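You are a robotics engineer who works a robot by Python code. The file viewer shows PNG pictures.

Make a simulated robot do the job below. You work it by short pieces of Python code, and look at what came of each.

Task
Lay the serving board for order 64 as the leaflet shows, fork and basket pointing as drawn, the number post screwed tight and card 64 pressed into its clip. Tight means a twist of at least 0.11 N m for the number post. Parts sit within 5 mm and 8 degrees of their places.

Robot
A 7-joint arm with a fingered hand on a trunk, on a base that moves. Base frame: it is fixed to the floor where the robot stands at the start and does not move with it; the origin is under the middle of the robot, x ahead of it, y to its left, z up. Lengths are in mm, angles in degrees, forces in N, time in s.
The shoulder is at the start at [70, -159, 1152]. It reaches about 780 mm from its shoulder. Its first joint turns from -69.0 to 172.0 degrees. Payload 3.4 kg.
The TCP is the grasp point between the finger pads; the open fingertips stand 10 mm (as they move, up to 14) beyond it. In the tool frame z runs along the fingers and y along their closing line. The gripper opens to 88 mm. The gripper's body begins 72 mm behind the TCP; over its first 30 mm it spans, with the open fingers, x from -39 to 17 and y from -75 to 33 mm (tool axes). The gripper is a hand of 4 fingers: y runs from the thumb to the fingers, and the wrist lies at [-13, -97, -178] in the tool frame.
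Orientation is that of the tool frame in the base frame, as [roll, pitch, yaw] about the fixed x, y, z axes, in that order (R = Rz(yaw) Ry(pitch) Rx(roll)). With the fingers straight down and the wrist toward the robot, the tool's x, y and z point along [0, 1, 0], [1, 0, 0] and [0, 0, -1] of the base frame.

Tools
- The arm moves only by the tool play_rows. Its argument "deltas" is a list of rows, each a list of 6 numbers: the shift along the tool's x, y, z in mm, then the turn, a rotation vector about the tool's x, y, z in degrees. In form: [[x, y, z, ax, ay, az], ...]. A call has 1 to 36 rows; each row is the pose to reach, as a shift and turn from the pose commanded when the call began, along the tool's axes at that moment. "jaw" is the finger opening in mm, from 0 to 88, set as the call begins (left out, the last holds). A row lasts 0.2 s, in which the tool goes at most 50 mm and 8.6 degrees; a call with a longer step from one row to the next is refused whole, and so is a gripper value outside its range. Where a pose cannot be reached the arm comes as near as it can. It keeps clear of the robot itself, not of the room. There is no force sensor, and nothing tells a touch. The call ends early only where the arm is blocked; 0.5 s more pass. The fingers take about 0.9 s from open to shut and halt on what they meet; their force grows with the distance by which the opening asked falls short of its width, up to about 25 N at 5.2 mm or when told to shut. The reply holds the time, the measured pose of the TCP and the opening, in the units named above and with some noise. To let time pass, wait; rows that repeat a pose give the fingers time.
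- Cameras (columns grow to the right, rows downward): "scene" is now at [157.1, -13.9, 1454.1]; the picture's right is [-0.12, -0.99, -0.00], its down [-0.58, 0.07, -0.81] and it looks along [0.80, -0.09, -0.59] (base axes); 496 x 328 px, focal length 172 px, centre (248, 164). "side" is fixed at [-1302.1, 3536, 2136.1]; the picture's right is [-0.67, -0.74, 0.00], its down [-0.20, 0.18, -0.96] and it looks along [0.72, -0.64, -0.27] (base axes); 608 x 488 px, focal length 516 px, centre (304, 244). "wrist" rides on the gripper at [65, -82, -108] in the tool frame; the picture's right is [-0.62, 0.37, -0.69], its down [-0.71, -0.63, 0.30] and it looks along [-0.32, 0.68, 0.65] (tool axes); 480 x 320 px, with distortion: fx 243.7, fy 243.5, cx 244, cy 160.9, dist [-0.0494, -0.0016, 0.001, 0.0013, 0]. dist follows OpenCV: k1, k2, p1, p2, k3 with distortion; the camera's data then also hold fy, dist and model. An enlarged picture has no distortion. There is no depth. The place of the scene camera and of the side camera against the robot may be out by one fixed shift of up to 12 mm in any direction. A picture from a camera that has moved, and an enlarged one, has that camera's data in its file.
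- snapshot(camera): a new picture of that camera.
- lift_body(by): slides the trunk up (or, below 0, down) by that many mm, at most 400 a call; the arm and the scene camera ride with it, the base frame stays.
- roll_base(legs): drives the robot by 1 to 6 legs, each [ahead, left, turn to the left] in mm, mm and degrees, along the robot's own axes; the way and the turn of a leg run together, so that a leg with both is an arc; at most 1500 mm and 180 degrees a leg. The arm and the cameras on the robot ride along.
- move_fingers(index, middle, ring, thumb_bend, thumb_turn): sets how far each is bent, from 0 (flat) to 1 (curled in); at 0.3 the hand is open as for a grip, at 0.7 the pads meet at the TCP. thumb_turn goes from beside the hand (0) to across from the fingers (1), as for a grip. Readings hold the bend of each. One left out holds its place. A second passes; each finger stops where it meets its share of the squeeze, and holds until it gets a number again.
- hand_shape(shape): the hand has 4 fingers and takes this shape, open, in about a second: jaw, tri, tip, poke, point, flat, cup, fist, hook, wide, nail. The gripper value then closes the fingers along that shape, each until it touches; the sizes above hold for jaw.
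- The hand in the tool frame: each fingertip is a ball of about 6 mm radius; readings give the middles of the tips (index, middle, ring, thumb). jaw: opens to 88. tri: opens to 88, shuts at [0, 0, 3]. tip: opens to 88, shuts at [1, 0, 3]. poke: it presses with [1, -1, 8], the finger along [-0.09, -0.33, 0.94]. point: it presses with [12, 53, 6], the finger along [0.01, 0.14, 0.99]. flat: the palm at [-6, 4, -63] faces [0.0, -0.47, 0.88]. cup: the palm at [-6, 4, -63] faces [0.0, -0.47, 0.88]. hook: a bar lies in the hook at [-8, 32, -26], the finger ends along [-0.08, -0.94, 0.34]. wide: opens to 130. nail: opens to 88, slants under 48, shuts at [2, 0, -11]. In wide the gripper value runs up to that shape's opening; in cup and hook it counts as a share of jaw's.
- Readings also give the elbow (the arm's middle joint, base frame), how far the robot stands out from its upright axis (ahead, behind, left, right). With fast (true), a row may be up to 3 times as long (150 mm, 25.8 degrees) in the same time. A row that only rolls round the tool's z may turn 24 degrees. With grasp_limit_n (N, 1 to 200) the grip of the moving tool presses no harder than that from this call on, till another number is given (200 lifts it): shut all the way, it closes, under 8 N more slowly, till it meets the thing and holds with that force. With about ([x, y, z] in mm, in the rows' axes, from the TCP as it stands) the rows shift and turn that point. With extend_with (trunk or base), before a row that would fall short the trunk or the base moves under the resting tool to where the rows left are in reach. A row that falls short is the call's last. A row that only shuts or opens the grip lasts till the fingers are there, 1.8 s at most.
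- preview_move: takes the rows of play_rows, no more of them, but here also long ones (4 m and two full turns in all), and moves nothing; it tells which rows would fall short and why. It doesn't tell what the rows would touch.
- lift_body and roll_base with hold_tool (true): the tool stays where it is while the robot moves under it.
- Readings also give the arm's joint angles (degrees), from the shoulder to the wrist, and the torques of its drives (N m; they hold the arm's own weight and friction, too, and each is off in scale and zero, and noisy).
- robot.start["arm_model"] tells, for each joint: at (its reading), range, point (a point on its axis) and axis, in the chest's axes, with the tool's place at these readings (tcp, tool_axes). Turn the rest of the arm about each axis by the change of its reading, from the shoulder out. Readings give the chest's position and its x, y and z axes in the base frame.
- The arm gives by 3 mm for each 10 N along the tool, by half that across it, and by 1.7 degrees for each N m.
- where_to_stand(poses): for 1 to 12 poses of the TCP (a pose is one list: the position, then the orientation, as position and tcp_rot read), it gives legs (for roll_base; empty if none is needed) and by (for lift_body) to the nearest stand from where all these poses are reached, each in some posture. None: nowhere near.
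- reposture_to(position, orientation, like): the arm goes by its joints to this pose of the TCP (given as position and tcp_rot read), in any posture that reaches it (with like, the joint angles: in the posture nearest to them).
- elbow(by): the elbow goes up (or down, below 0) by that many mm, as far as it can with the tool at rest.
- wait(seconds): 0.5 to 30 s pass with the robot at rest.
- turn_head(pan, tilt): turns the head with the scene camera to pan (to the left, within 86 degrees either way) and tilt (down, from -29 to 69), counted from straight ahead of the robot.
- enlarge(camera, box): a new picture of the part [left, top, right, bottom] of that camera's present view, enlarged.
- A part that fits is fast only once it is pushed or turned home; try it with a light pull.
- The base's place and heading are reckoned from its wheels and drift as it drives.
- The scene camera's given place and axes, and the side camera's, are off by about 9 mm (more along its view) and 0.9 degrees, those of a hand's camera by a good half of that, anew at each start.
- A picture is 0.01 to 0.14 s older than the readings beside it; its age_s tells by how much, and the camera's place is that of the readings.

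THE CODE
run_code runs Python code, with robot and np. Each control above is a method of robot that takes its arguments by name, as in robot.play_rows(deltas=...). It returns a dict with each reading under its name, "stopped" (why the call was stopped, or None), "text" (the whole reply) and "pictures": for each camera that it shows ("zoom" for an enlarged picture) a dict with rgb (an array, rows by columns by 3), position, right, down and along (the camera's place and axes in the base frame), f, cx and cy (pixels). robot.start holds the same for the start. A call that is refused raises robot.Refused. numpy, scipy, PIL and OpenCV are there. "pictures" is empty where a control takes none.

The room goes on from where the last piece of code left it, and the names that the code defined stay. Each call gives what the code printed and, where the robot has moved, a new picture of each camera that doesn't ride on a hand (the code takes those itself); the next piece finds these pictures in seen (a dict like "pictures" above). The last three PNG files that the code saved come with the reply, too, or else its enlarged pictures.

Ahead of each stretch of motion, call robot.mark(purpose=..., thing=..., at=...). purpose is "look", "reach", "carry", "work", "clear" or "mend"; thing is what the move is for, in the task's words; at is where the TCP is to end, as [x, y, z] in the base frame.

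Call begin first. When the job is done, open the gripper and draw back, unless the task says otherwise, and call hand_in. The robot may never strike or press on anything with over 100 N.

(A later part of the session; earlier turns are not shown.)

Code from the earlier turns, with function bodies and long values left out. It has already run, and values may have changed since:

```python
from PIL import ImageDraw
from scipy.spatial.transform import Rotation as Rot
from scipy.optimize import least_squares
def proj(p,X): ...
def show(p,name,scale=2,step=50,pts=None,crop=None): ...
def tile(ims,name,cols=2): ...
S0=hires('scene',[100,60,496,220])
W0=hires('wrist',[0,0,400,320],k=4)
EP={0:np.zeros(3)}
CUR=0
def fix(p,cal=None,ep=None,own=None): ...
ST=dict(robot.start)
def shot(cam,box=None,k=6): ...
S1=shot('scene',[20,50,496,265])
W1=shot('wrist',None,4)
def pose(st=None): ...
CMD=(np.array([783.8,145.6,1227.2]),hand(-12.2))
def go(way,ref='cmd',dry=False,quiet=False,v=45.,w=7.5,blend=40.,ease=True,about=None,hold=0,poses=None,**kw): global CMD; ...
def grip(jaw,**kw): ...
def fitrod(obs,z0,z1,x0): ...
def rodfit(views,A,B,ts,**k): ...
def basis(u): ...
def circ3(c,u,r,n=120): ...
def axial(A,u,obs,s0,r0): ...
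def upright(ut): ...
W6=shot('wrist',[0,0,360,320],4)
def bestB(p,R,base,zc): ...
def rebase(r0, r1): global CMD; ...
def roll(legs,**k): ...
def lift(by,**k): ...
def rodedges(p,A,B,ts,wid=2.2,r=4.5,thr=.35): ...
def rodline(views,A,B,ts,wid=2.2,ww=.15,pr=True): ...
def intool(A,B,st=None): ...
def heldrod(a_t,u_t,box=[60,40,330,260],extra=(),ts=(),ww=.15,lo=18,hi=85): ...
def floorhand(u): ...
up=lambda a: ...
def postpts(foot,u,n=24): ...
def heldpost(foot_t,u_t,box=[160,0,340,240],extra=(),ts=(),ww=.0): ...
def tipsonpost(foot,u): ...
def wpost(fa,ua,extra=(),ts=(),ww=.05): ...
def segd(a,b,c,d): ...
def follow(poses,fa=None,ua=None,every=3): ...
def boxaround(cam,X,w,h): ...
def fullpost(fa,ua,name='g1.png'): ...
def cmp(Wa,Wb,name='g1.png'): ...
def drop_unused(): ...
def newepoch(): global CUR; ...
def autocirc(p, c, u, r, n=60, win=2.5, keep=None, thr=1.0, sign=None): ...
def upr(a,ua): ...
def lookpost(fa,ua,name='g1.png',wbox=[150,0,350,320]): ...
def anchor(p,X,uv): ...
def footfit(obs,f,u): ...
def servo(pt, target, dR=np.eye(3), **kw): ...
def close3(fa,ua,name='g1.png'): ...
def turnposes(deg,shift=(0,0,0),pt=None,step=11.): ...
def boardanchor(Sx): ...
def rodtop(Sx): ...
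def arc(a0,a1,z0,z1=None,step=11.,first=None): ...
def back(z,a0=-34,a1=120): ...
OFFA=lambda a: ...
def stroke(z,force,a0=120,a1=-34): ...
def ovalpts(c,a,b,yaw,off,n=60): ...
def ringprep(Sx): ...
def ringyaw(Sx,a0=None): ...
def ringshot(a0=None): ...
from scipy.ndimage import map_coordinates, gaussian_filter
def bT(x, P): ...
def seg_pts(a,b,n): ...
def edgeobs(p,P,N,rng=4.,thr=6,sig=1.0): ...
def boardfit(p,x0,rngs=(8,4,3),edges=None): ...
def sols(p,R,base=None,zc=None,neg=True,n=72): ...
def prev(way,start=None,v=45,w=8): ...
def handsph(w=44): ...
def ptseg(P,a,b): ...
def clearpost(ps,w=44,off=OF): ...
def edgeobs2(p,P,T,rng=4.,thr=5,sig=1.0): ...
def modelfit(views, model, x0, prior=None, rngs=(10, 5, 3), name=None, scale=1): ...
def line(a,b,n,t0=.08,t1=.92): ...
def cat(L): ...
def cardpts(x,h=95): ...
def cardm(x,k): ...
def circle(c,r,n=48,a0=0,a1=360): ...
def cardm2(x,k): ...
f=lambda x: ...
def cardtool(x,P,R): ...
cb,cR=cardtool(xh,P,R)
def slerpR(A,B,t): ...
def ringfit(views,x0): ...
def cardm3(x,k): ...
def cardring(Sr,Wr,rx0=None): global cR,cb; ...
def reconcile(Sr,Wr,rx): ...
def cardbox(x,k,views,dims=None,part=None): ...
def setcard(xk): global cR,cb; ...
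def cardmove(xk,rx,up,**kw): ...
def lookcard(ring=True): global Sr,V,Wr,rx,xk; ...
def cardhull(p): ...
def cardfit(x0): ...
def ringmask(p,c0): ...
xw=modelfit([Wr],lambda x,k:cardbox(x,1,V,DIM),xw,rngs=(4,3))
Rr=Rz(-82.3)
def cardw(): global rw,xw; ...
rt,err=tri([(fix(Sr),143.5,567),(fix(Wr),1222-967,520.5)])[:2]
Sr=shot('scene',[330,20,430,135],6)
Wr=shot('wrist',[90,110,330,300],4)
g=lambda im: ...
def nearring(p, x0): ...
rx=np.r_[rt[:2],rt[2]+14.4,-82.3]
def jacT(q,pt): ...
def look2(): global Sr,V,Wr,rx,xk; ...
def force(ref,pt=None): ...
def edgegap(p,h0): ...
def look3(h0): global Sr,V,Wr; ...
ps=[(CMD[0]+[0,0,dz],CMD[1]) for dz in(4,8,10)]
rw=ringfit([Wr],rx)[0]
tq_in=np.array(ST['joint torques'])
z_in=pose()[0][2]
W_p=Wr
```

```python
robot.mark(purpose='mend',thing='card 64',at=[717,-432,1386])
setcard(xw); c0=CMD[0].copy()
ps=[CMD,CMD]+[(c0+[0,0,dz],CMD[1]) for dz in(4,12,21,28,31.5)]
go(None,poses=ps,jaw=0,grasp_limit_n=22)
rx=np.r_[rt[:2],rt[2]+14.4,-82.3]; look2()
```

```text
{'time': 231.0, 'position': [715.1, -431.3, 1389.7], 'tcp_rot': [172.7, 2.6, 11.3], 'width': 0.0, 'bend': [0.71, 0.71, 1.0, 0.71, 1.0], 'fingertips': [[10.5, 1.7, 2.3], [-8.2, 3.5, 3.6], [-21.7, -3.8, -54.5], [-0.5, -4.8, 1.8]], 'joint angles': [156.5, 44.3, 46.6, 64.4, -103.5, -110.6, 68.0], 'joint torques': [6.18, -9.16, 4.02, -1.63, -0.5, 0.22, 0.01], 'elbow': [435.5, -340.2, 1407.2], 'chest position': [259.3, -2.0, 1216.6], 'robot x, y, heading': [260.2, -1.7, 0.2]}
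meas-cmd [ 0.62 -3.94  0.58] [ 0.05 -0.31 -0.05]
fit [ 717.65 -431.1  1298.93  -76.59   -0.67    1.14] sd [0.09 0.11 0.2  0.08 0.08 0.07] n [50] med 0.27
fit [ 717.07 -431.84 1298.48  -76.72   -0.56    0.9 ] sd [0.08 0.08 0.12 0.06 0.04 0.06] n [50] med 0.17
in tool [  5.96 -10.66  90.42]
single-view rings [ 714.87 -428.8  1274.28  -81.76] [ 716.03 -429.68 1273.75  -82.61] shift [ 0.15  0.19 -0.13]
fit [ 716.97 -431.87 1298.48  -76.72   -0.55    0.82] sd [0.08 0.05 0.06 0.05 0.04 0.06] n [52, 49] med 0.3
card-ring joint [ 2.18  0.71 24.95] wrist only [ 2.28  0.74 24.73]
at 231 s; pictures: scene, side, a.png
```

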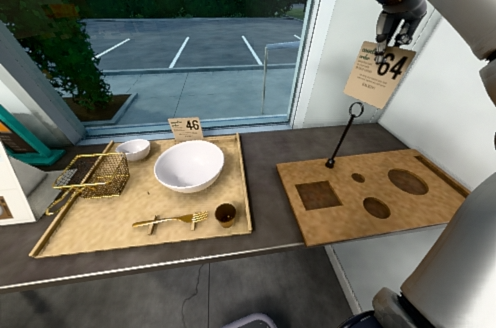

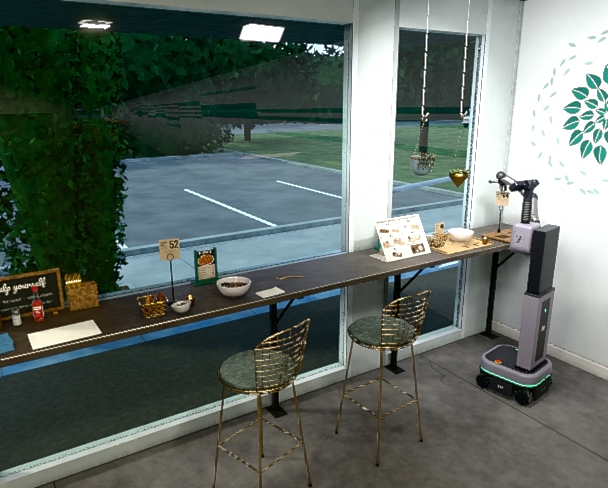

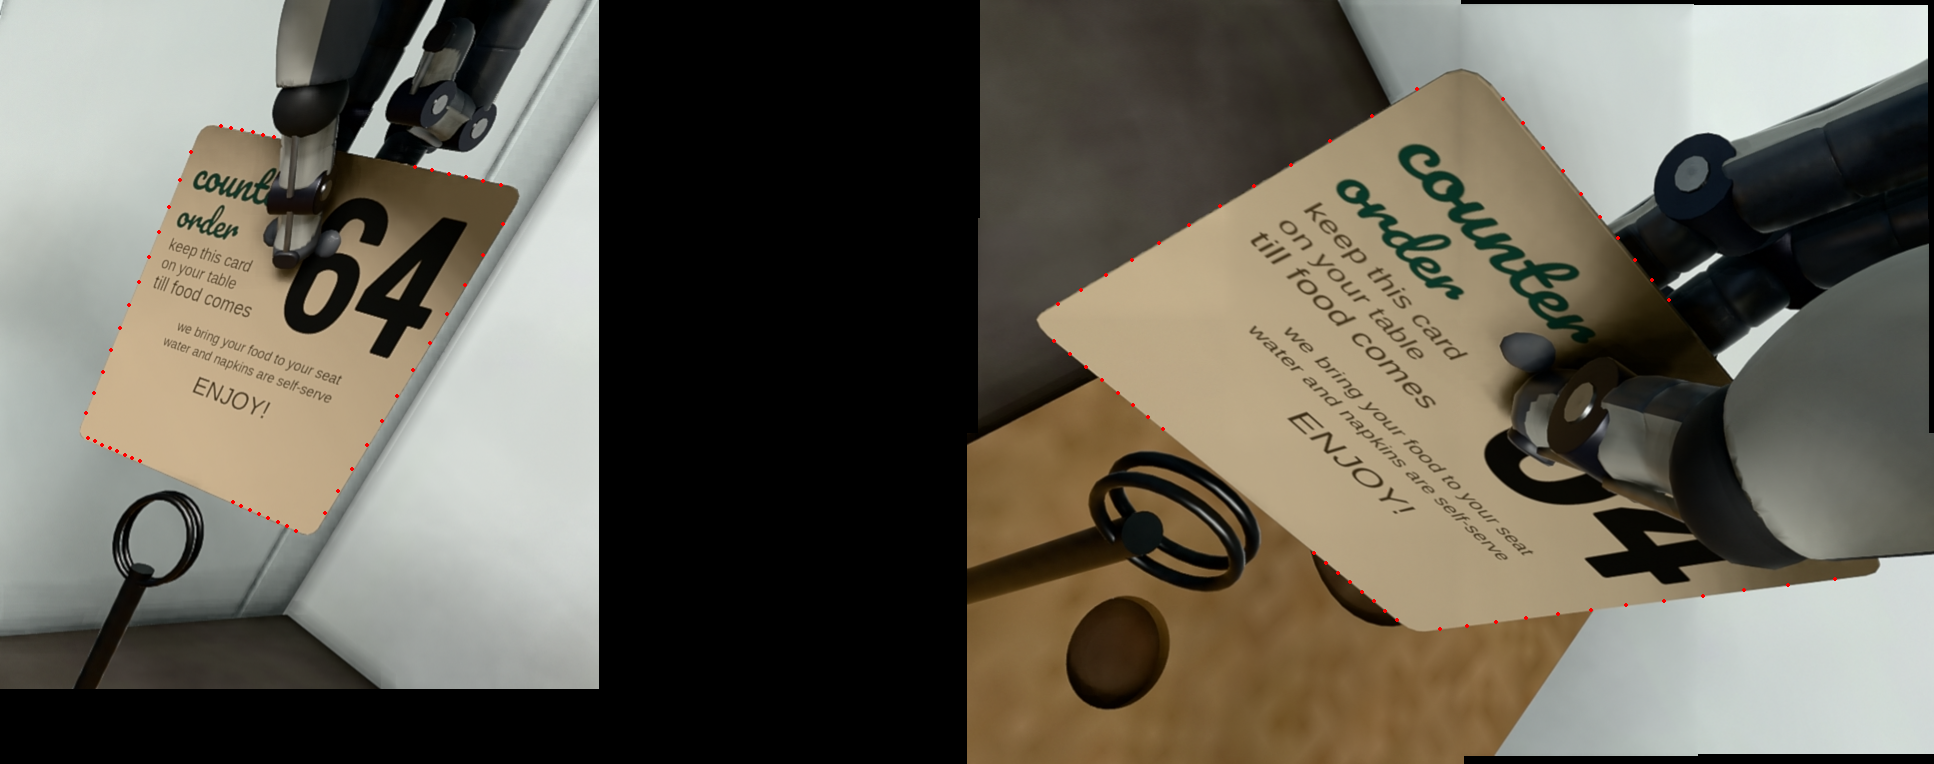

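```python
xt=xw.copy(); rr=np.r_[xw[:3]-Rr@[2.2,.7,24.8],-82.0]
cardmove(xt,rr,22,v=10)
look2()
```

```text
move [-0.99  2.09 -2.8 ] [ 0.39  0.99 -5.28]
{'time': 231.9, 'position': [718.0, -429.1, 1386.9], 'tcp_rot': [173.3, 3.7, 5.9], 'width': 0.0, 'bend': [0.71, 0.71, 1.0, 0.72, 1.0], 'fingertips': [[8.7, 3.5, 3.2], [-8.2, 3.5, 3.6], [-21.2, -2.6, -55.4], [-0.5, -4.8, 1.8]], 'joint angles': [154.0, 41.4, 45.6, 60.1, -102.6, -112.9, 70.3], 'joint torques': [6.14, -9.0, 3.79, -1.76, -0.45, 0.09, 0.02], 'elbow': [444.7, -328.3, 1407.7], 'chest position': [259.4, -2.1, 1216.6], 'robot x, y, heading': [260.2, -1.7, 0.2]}
meas-cmd [ 2.89 -3.27  0.57] [ 0.06 -0.13 -0.2 ]
fit [ 715.47 -428.18 1296.7   -84.29   -0.04   -0.77] sd [0.09 0.11 0.24 0.11 0.1  0.07] n [45] med 0.27
fit [ 715.06 -428.76 1296.69  -84.27   -0.15   -0.95] sd [0.09 0.06 0.11 0.06 0.04 0.07] n [50] med 0.14
in tool [  2.94 -11.16  89.52]
single-view rings [ 714.77 -429.   1274.28  -81.85] [ 715.51 -428.45 1273.32  -82.71] shift [ 0.66  0.86 -0.63]
fit [ 714.57 -429.18 1295.94  -84.41    0.2    -1.15] sd [0.09 0.05 0.07 0.06 0.05 0.06] n [51, 48] med 0.35
card-ring joint [ 0.71 -1.12 22.38] wrist only [ 0.29 -0.53 23.29]
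at 232 s; pictures: scene, side, a.png
```

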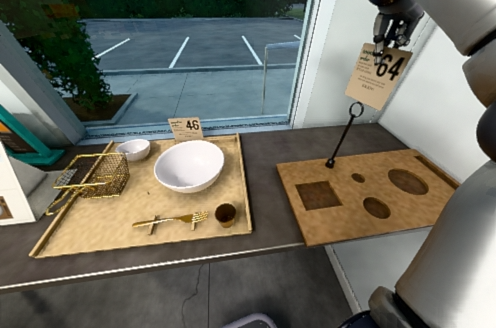

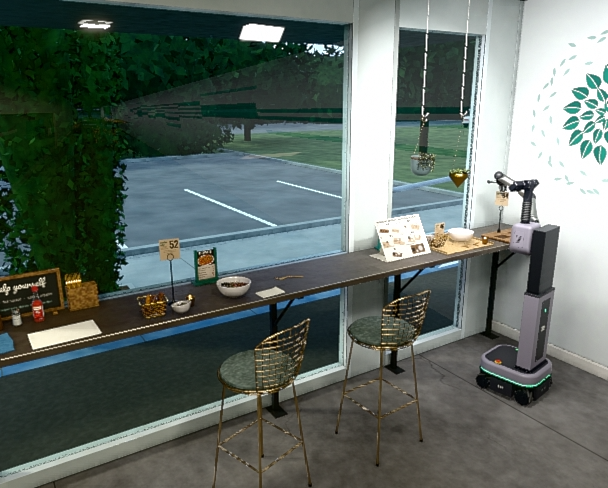

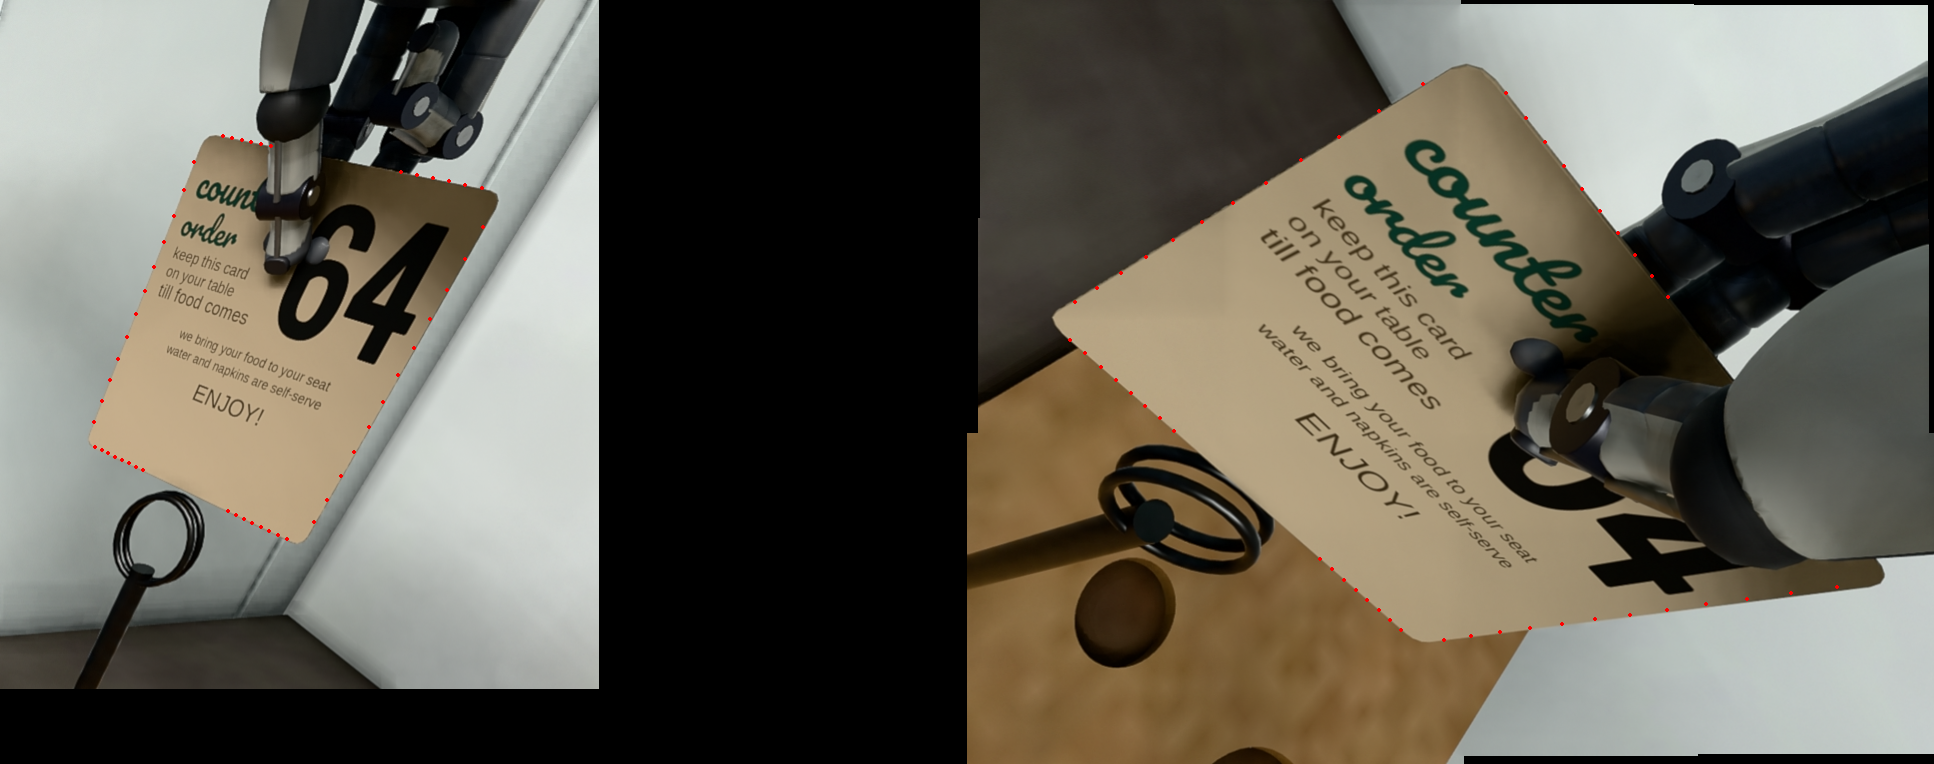

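```python
setcard(xw); tq_free=np.array(ST['joint torques']); robot.mark(purpose='work',thing='card 64',at=[718,-430,1350])
dR=Rr@Rot.from_euler('zx',[2.0,1.0],degrees=True).as_matrix()@Rr.T; c0=CMD[0]+CMD[1]@cb; ps=[]
for dz in(1.5,5,11,18,25,30,33):
    k=min(1,dz/5); R_=slerpR(np.eye(3),dR,k)@CMD[1]; ps.append((c0+Rr@[-.4,.8,0]*k-[0,0,dz]-R_@cb,R_))
go(None,poses=ps); print('force',force(tq_free)); look3(4)
tile([show(Wr,None,.8,0),g(show(Sr,None,4,0,crop=(90,470,230,620)))],'a.png',2)
```

```text
{'time': 233.7, 'position': [717.3, -428.1, 1352.1], 'tcp_rot': [173.3, 2.5, 7.8], 'width': 0.0, 'bend': [0.71, 0.71, 1.0, 0.71, 1.0], 'fingertips': [[8.7, 3.5, 3.2], [-8.2, 3.5, 3.6], [-21.2, -2.6, -55.4], [-0.5, -4.8, 1.8]], 'joint angles': [155.1, 47.9, 46.5, 71.0, -104.0, -112.1, 76.1], 'joint torques': [6.57, -8.37, 4.38, -1.37, -0.46, 0.14, 0.0], 'elbow': [433.4, -350.5, 1392.7], 'chest position': [259.3, -2.4, 1216.7], 'robot x, y, heading': [260.2, -1.7, 0.2]}
meas-cmd [ 3.01 -2.67 -1.27] [ 0.1  -0.32 -0.3 ]
force [0.09 0.35 0.75]
fit [ 716.49 -427.78 1264.08  -82.59   -0.11    0.04] sd [0.09 0.1  0.18 0.07 0.08 0.07] n [46] med 0.17
fit [ 716.07 -428.29 1263.76  -82.59   -0.03   -0.07] sd [0.08 0.07 0.12 0.06 0.05 0.06] n [50] med 0.15
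in tool [  2.61 -10.28  87.71]
edge above rod top 3.38 slope deg 0.15 res 1.04
at 234 s; pictures: scene, side, a.png
```

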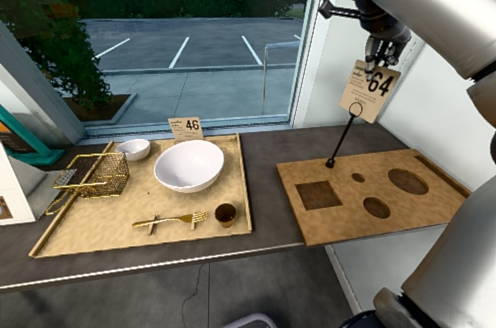

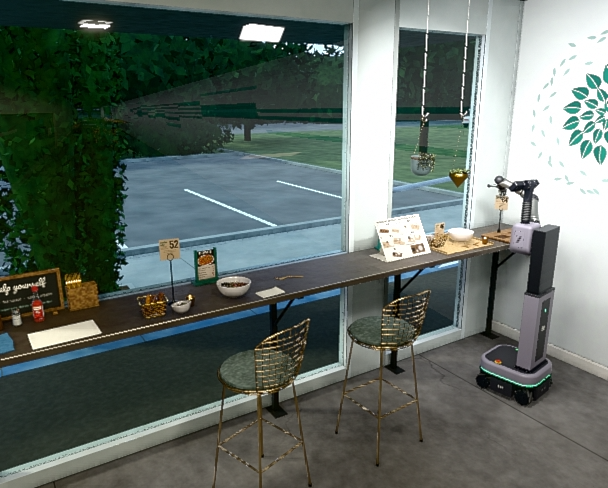

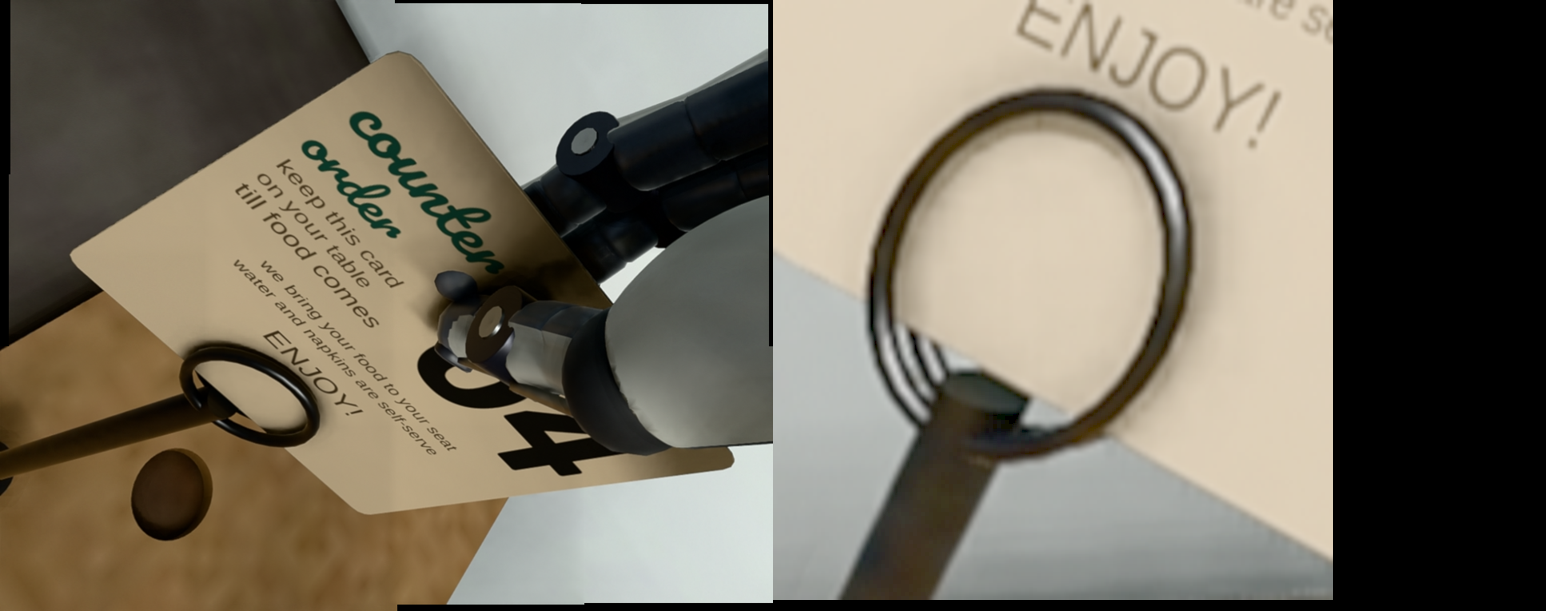

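```python
tq_in=np.array(ST['joint torques']); z_in=pose()[0][2]
go(None,poses=[(CMD[0]-[0,0,dz],CMD[1]) for dz in(2.5,6,10,13.5,15.5)]); F=force(tq_in); print('force',F,'went down',z_in-pose()[0][2]); look3(1)
defl=pose()[0][2]-CMD[0][2]+1.3; up=defl-1.5; print('deflection',defl)
go(None,poses=[(CMD[0]+[0,0,dz],CMD[1]) for dz in(up*.4,up*.8,up)]); print('force',force(tq_in)); look3(1)
tile([show(Wr,None,.8,0),g(show(Sr,None,4,0,crop=(90,470,230,620)))],'a.png',2)
```

```text
{'time': 235.1, 'position': [716.1, -427.5, 1348.7], 'tcp_rot': [172.8, 2.0, 7.8], 'width': 0.0, 'bend': [0.71, 0.71, 1.0, 0.71, 1.0], 'fingertips': [[5.3, 4.5, 2.9], [-7.0, 3.9, 3.6], [-21.2, -2.6, -55.4], [-0.6, -2.6, 1.0]], 'joint angles': [155.6, 49.1, 46.0, 73.3, -104.3, -111.5, 77.6], 'joint torques': [-0.53, -1.51, -0.18, 0.56, 2.59, -0.88, -0.35], 'elbow': [431.2, -356.1, 1392.1], 'chest position': [258.5, -0.2, 1215.8], 'robot x, y, heading': [260.3, -1.7, 0.2]}
meas-cmd [ 1.81 -2.07 10.83] [-0.32 -0.89 -0.28]
force [ -1.6    2.31 -22.14] went down 3.3999999999998636
fit [ 715.62 -428.21 1261.84  -84.38   -0.46    0.34] sd [0.09 0.11 0.2  0.08 0.09 0.07] n [43] med 0.25
fit [ 715.12 -428.74 1261.51  -84.44   -0.3     0.14] sd [0.09 0.07 0.1  0.07 0.05 0.06] n [50] med 0.18
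in tool [ 1.91 -9.84 86.63]
edge above rod top 1.37 slope deg 1.20 res 0.05
deflection 12.128808583308501
{'time': 236.0, 'position': [715.8, -427.4, 1349.2], 'tcp_rot': [173.3, 2.6, 8.0], 'width': 0.0, 'bend': [0.71, 0.71, 1.0, 0.71, 1.0], 'fingertips': [[4.3, 5.1, 2.8], [-7.0, 3.9, 3.6], [-21.2, -2.6, -55.4], [-0.6, -2.6, 1.0]], 'joint angles': [155.6, 48.5, 45.8, 72.3, -103.7, -111.8, 76.8], 'joint torques': [4.82, -7.33, 3.1, -1.3, 0.14, -0.32, -0.05], 'elbow': [431.8, -353.6, 1392.8], 'chest position': [259.5, -0.1, 1216.4], 'robot x, y, heading': [260.2, -1.6, 0.2]}
meas-cmd [ 1.51 -1.97  0.7 ] [ 0.09 -0.22 -0.1 ]
force [-1.14  0.22 -4.81]
fit [ 715.48 -428.67 1263.26  -84.46   -0.21    0.37] sd [0.09 0.1  0.19 0.08 0.09 0.07] n [45] med 0.24
fit [ 715.   -429.38 1262.7   -84.57   -0.05    0.21] sd [0.08 0.07 0.1  0.07 0.05 0.06] n [50] med 0.16
in tool [ 2.85 -8.25 86.09]
edge above rod top 1.70 slope deg 1.60 res 1.27
at 236 s; pictures: scene, side, a.png
```

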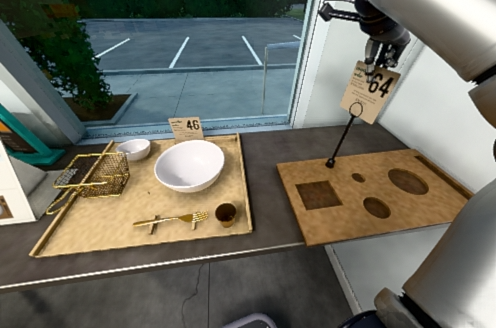

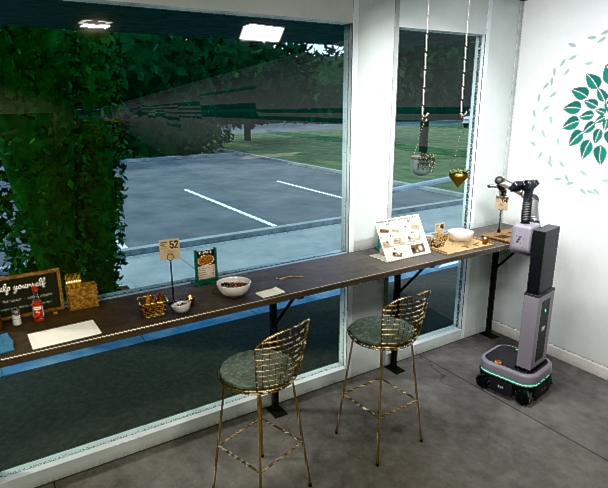

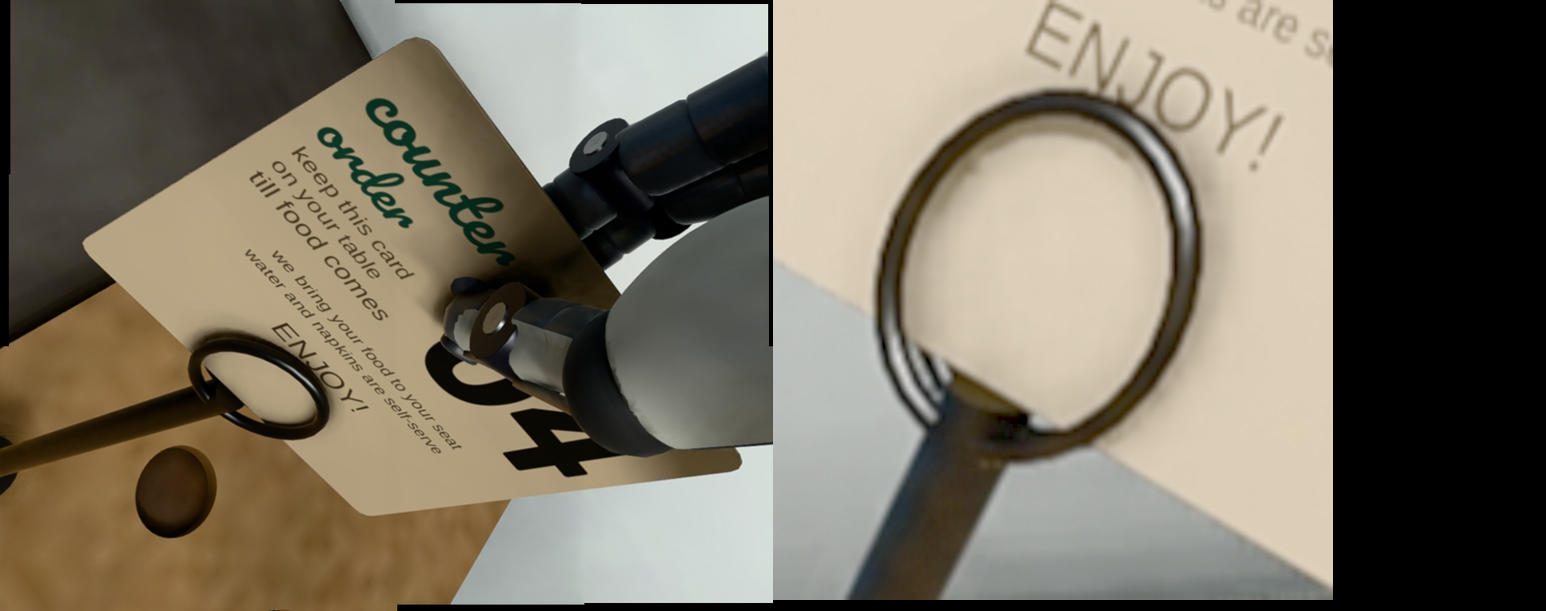

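```python
robot.mark(purpose='clear',thing='card 64',at=[716,-427,1349])
grip(36); look3(1); S_card=Sr
T1=shot('scene',[25,120,260,265],6); show(T1,'a.png',1.3,100)
tile([show(Wr,None,.8,0),g(show(Sr,None,4,0,crop=(90,470,230,620)))],'b.png',2)
```

```text
{'time': 237.5, 'position': [715.2, -428.3, 1347.3], 'tcp_rot': [173.4, 2.6, 7.8], 'width': 35.1, 'bend': [0.54, 0.54, 0.95, 0.54, 1.0], 'fingertips': [[6.7, 23.6, 2.5], [-7.0, 23.9, 3.7], [-21.3, -6.3, -47.3], [-0.3, -25.4, 2.7]], 'joint angles': [155.7, 48.6, 45.7, 72.8, -103.7, -111.9, 77.1], 'joint torques': [6.08, -9.49, 4.43, -1.8, -0.45, 0.09, -0.04], 'elbow': [432.8, -356.9, 1391.5], 'chest position': [259.5, -2.6, 1217.1], 'robot x, y, heading': [260.2, -1.7, 0.2]}
meas-cmd [ 0.91 -2.87 -1.2 ] [ 0.19 -0.21 -0.31]
fit [ 716.48 -430.2  1259.41  -84.57   -3.06   -0.1 ] sd [0.09 0.17 0.31 0.07 0.14 0.06] n [33] med 0.16
fit [ 716.07 -429.93 1260.55  -84.49   -1.95   -0.08] sd [0.09 0.56 1.04 0.09 0.69 0.12] n [32] med 0.06
in tool [ 4.58 -8.24 86.26]
edge above rod top 1.34 slope deg 1.05 res 0.05
at 238 s; pictures: scene, side, a.png, b.png
```

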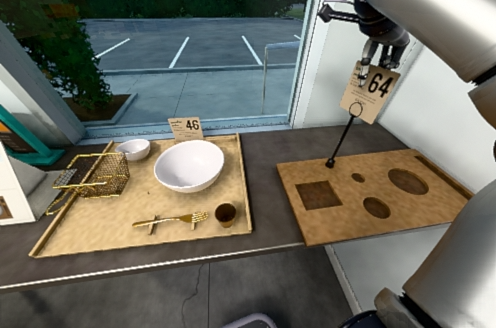

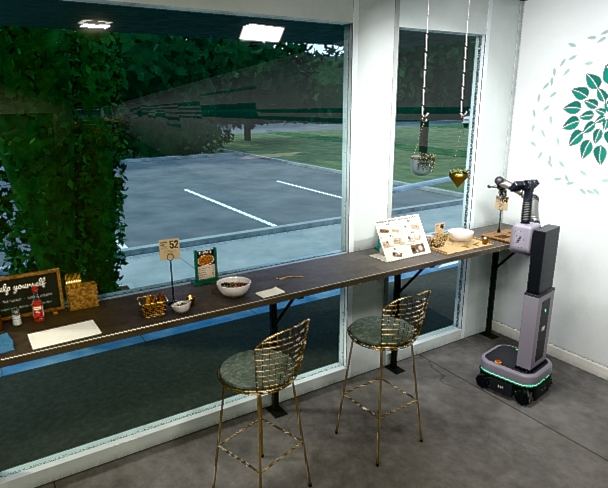

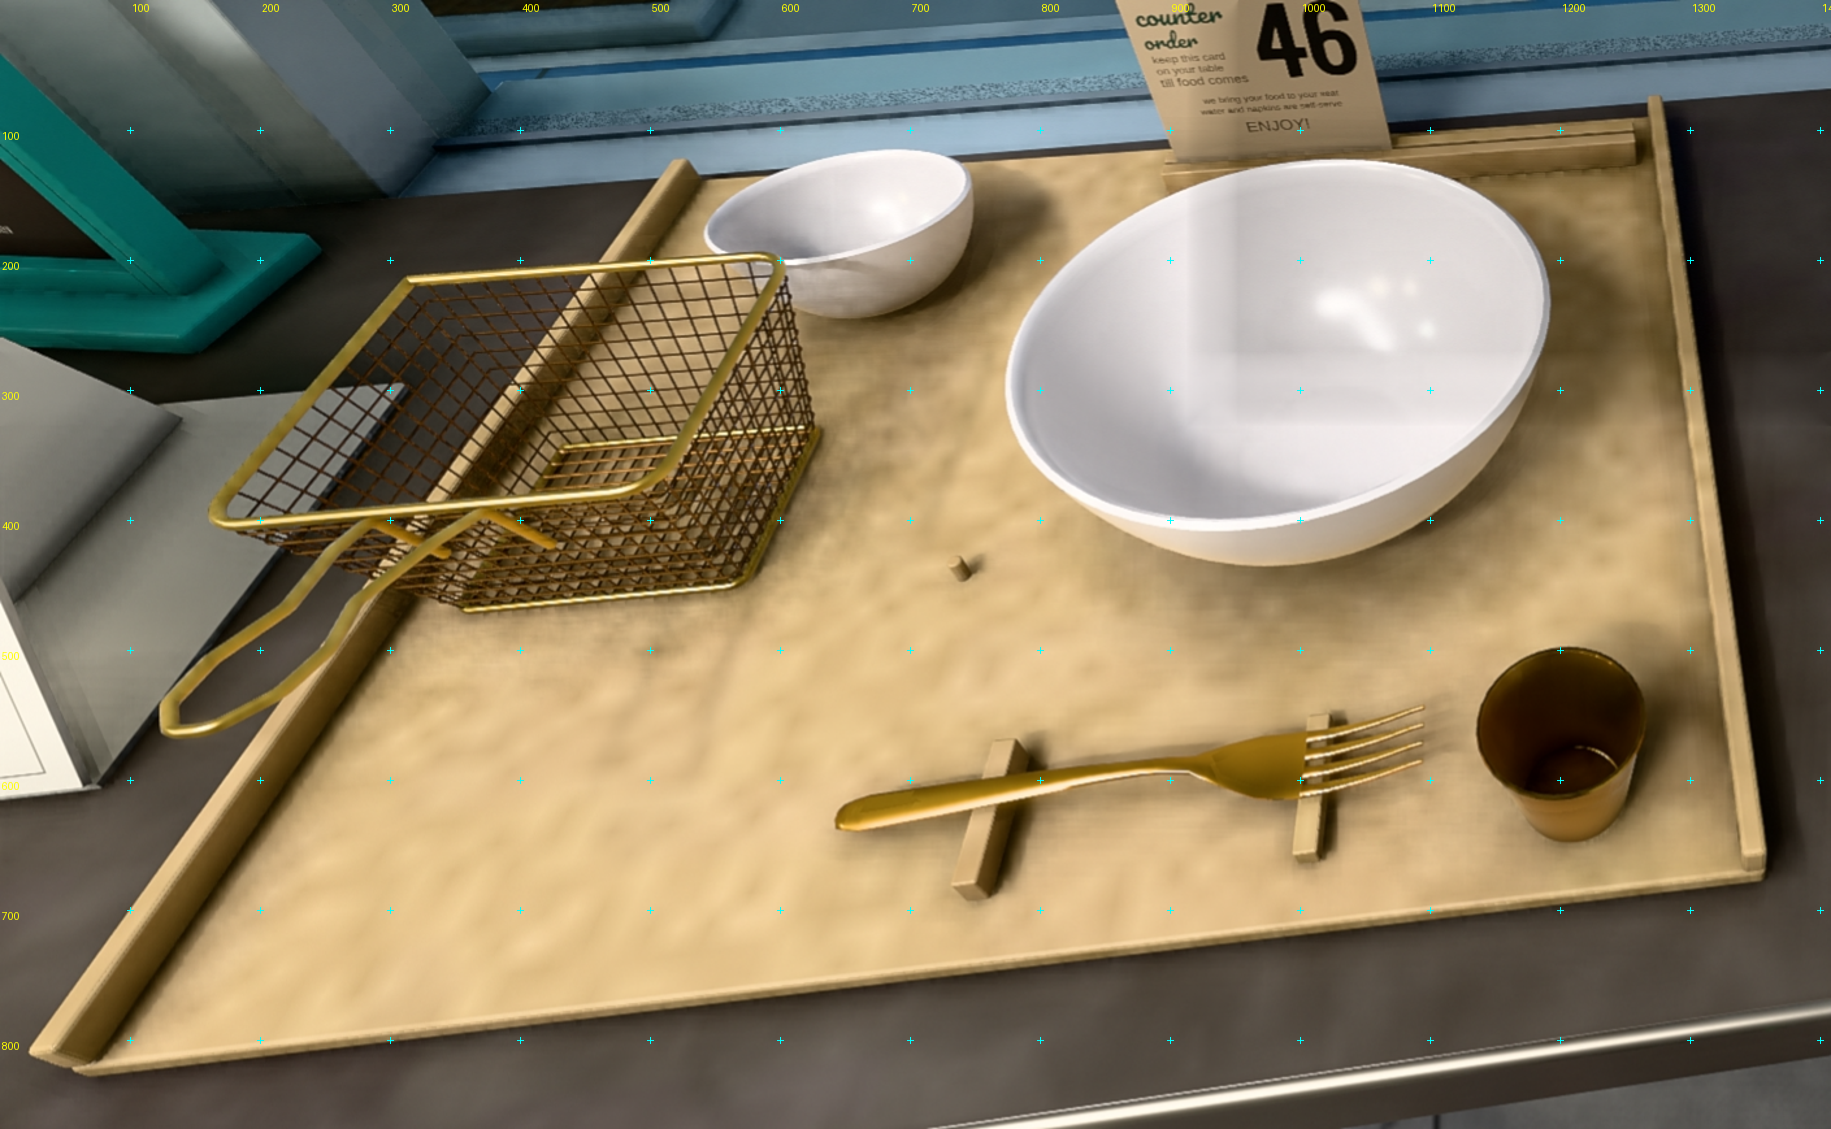

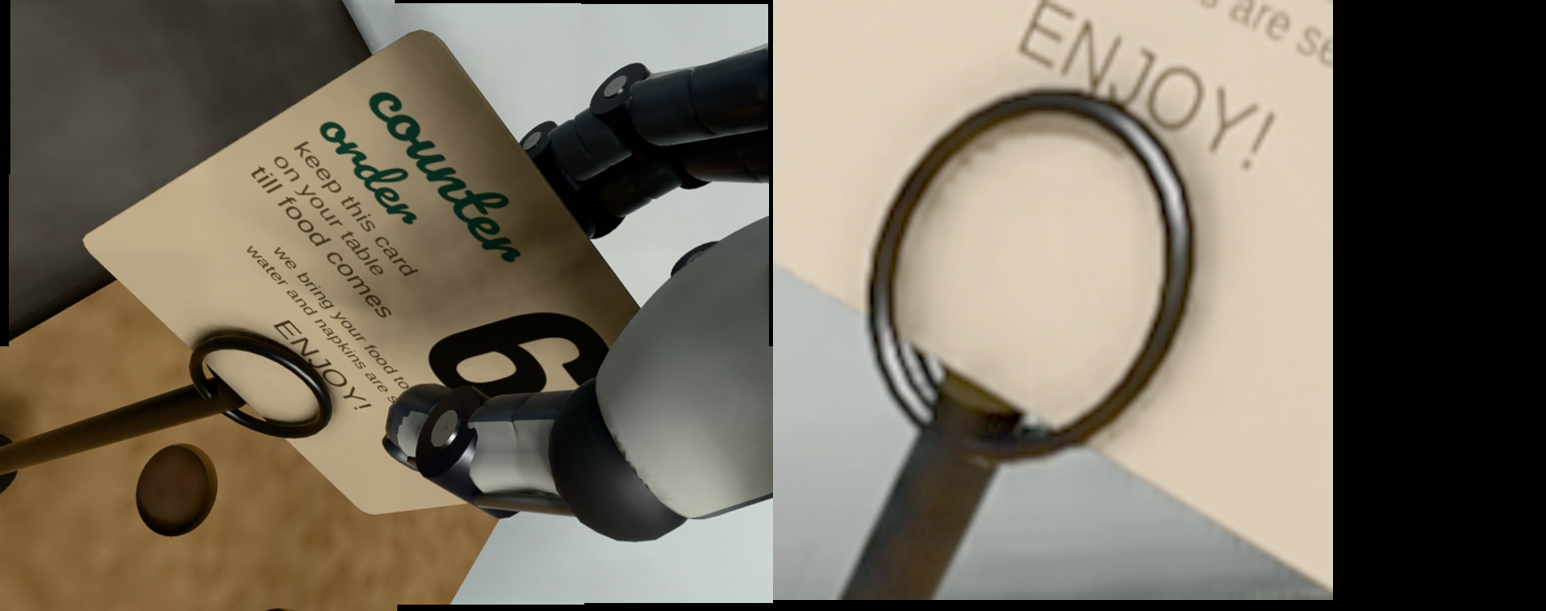

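```python
names=['S0','D0','W0','S1','W1','W2','W6','S6','S7','S8']
ims=[]
for n in names:
    p=globals()[n]; q=fix(p); print(n,p['cam'],p.get('ep'),p['rgb'].shape,q['position'].round(),'own' in p)
    if p['cam']!='side':
        im=show(p,None,600/p['rgb'].shape[1],0,pts=proj(q,circle([802,11,1137],97)[0])); ImageDraw.Draw(im).text((5,5),n,fill=(255,0,0)); ims.append(im)
tile(ims,'a.png',3); print(CUR,EP)
```

```text
S0 scene 0 (959, 2374, 3) [ 169.  -19. 1441.] True
D0 side 0 (540, 960, 3) [-1297.  3520.  2136.] True
W0 wrist 0 (1349, 1663, 3) [ 357.  -26. 1470.] True
S1 scene 1 (1289, 2854, 3) [ 422.  -37. 1480.] True
W1 wrist 1 (1301, 1942, 3) [ 626.  -27. 1471.] True
W2 wrist 1 (1301, 1942, 3) [ 722.  233. 1408.] False
W6 wrist 1 (1339, 1486, 3) [ 603. -420. 1384.] True
S6 scene 1 (1229, 1415, 3) [ 421.  -39. 1482.] True
S7 scene 1 (929, 1499, 3) [ 421.  -39. 1482.] False
S8 scene 5 (1229, 2194, 3) [ 409.  -40. 1482.] True
5 {5: array([0., 0., 0.]), 1: array([2.28, 4.55, 0.13]), 0: array([1.47, 2.86, 0.07])}
at 238 s; pictures: a.png
```

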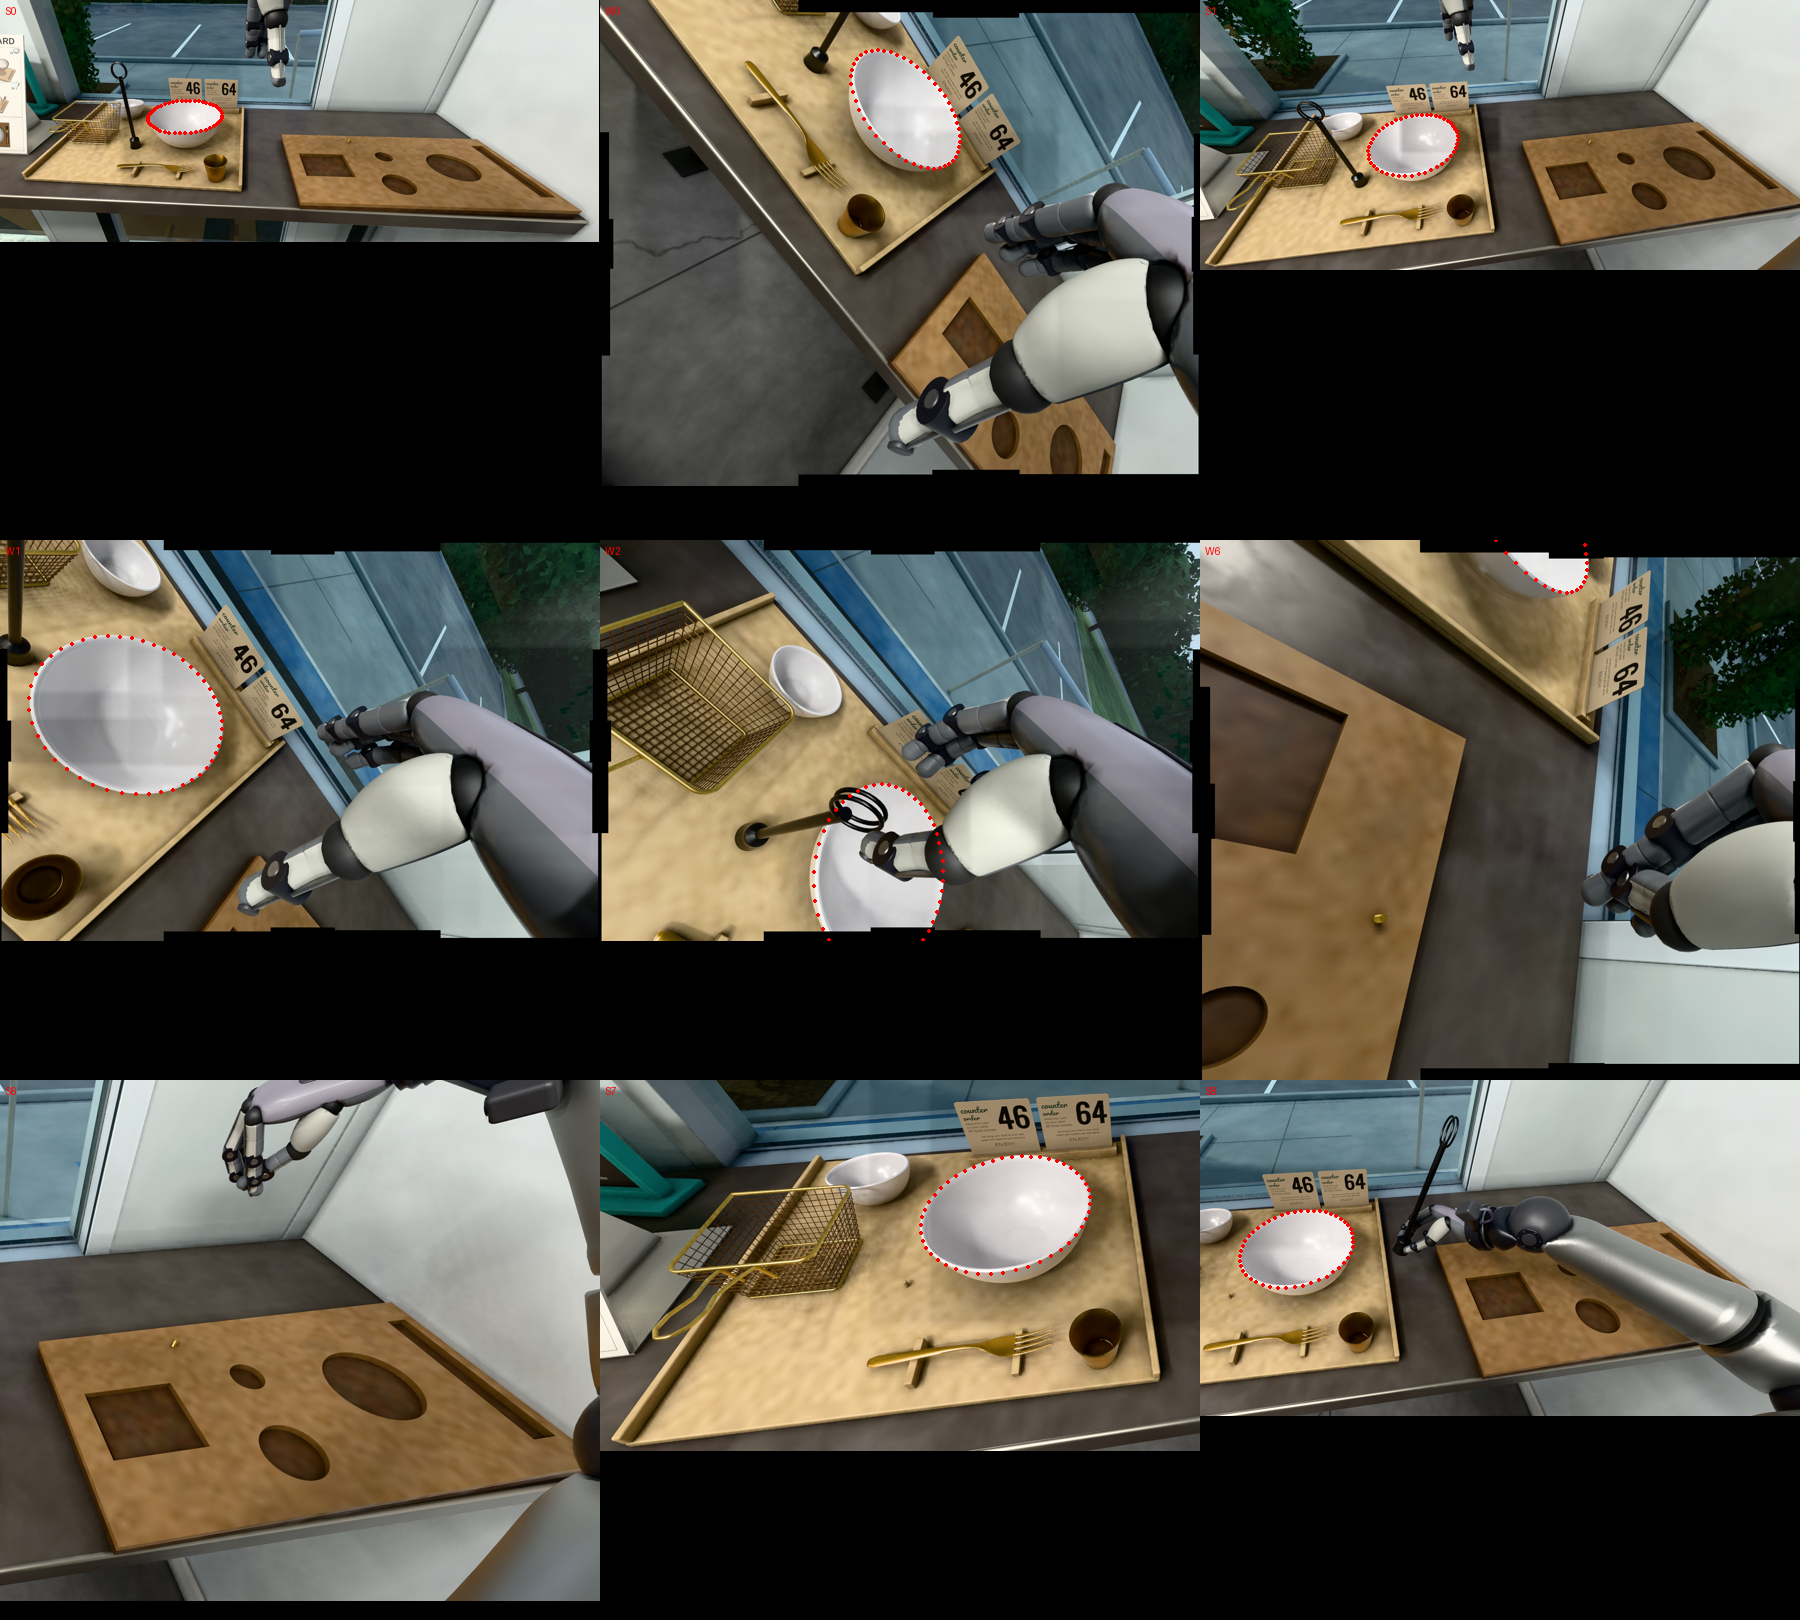

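```python
TH=np.linspace(0,2*np.pi,240,endpoint=False)
def revolve(c,prof,Rb=None):
    P=np.vstack([np.c_[r*np.cos(TH),r*np.sin(TH),np.full(len(TH),z)] for r,z in prof]); return (P if Rb is None else P@Rb.T)+c
def silfit(views,solid,x0,prior,rngs=(8,4,3),n=72,name=None,skip=None,thr=5,shift=0):
    Q=[fix(p) for p in views]; G=[gaussian_filter(p['rgb'].astype(float),(1,1,0)) for p in views]; A=np.linspace(0,2*np.pi,n,endpoint=False); D=np.c_[np.cos(A),np.sin(A)]; x=np.array(x0,float); nx=len(x)
    x=np.r_[x,np.zeros(2*len(views) if shift else 0)]; xx0=x.copy(); pr=np.r_[prior,np.full(len(x)-nx,shift or 1)]
    def UV(x,k,P):
        uv=proj(Q[k],P); return uv+(x[nx+2*k:nx+2*k+2]*Q[k]['f']/np.linalg.norm(P[0]-Q[k]['position']) if shift else 0)
    for rg in rngs:
        OB=[]; P=solid(x[:nx])
        for k,(q,g_) in enumerate(zip(Q,G)):
            uv=UV(x,k,P); I=(uv@D.T).argmax(0); s=np.arange(-rg,rg+.01,.25); H,W=g_.shape[:2]; ob=[]
            for i,d in zip(I,D):
                if not(rg+3<uv[i,0]<W-rg-3 and rg+3<uv[i,1]<H-rg-3) or (skip and skip(k,uv[i],P[i])): continue
                pr_=0
                for j in(-1,0,1):
                    xy=uv[i]+s[:,None]*d+j*np.array([-d[1],d[0]]); pr_=pr_+np.stack([map_coordinates(g_[...,c],[xy[:,1],xy[:,0]],order=1) for c in range(3)],1)/3
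                e=np.linalg.norm(np.gradient(pr_,axis=0),axis=1)*4; j=e.argmax()
                if e[j]>thr and 1<j<len(s)-2:
                    w=e[max(0,j-4):j+5]**4; ob.append((d,uv[i]@d+w@s[max(0,j-4):j+5]/w.sum(),uv[i]))
            OB.append((np.array([o[0] for o in ob]),np.array([o[1] for o in ob])))
        def f(x):
            P=solid(x[:nx]); return np.concatenate([(UV(x,k,P)@d.T).max(0)-h for k,(d,h) in enumerate(OB) if len(h)]+[(x-xx0)/pr*.7])
        s_=least_squares(f,x,loss='cauchy',f_scale=.8,diff_step=None,x_scale=1.,max_nfev=25); x=s_.x
    sd=np.sqrt(np.diag(np.linalg.pinv(s_.jac.T@s_.jac)))*.7; print('fit',x,'\n sd',sd[:nx],'n',[len(o[1]) for o in OB],'med',np.median(np.abs(s_.fun)).round(2))
    if name:
        ims=[]; P=solid(x[:nx])
        for k,p in enumerate(views):
            uv=UV(x,k,P); a=(uv.min(0)-30).astype(int); b=(uv.max(0)+30).astype(int); ims.append(show(p,None,600/max(b-a),0,pts=uv[(uv@D.T).argmax(0)],crop=(a[0],a[1],b[0],b[1])))
        tile(ims,name,3)
    return x[:nx]
ZTR=1057.5
def bowlprof(zt,R,rb,pw,zb=ZTR,n=14):
    # superellipse wall from the foot (rb) to the rim (R), with a rounded lip
    t=np.linspace(0,1,n); h=zt-2-zb; a=t*np.pi/2
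    pr=[(rb+(R-rb)*np.sin(x*pw[1])/np.sin(np.pi/2*pw[1]),zb+h*((1-np.cos(x*pw[1]))/(1-np.cos(np.pi/2*pw[1])))**pw[0]) for x in a]
    return pr+[(R-2+2*np.cos(b),zt-2+2*np.sin(b)) for b in(.5,1.,1.57)]
solidL=lambda x:revolve([x[0],x[1],0],bowlprof(x[2],x[3],x[4],x[5:7]))
xL=silfit([S0,W0,S1,W1,T1,W6],solidL,[802,11,1137,97,42,1,.85],[20,20,10,10,10,.3,.2],rngs=(12,6,4),name='a.png',shift=1.)
print(np.array(bowlprof(xL[2],xL[3],xL[4],xL[5:7])).round(1).tolist())
```

```text
code135:36: RuntimeWarning: divide by zero encountered in scalar power
  pr=[(rb+(R-rb)*np.sin(x*pw[1])/np.sin(np.pi/2*pw[1]),zb+h*((1-np.cos(x*pw[1]))/(1-np.cos(np.pi/2*pw[1])))**pw[0]) for x in a]
code4:17: RuntimeWarning: invalid value encountered in matmul
  X=np.atleast_2d(np.array(X,float)); c=(X-p['position'])@camR(p)
code4:18: RuntimeWarning: invalid value encountered in divide
  x=c[:,0]/c[:,2]; y=c[:,1]/c[:,2]
fit [ 803.26    9.69 1144.08   97.12   12.96    0.96   -0.84   -0.86    5.19   -4.13    2.52   -0.08    4.43   -3.8     1.58    0.07    4.44   -4.52   -1.16] 
 sd [0.31 0.38 0.67 0.14 3.92 0.04 0.01] n [65, 70, 71, 72, 71, 17] med 0.21
[[13.0, 1057.5], [21.7, 1058.2], [30.4, 1060.1], [38.9, 1063.2], [47.2, 1067.4], [55.1, 1072.7], [62.6, 1078.8], [69.5, 1085.9], [75.9, 1093.8], [81.6, 1102.4], [86.7, 1111.6], [91.0, 1121.3], [94.5, 1131.5], [97.1, 1142.1], [96.9, 1143.0], [96.2, 1143.8], [95.1, 1144.1]]
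at 238 s; pictures: a.png
```

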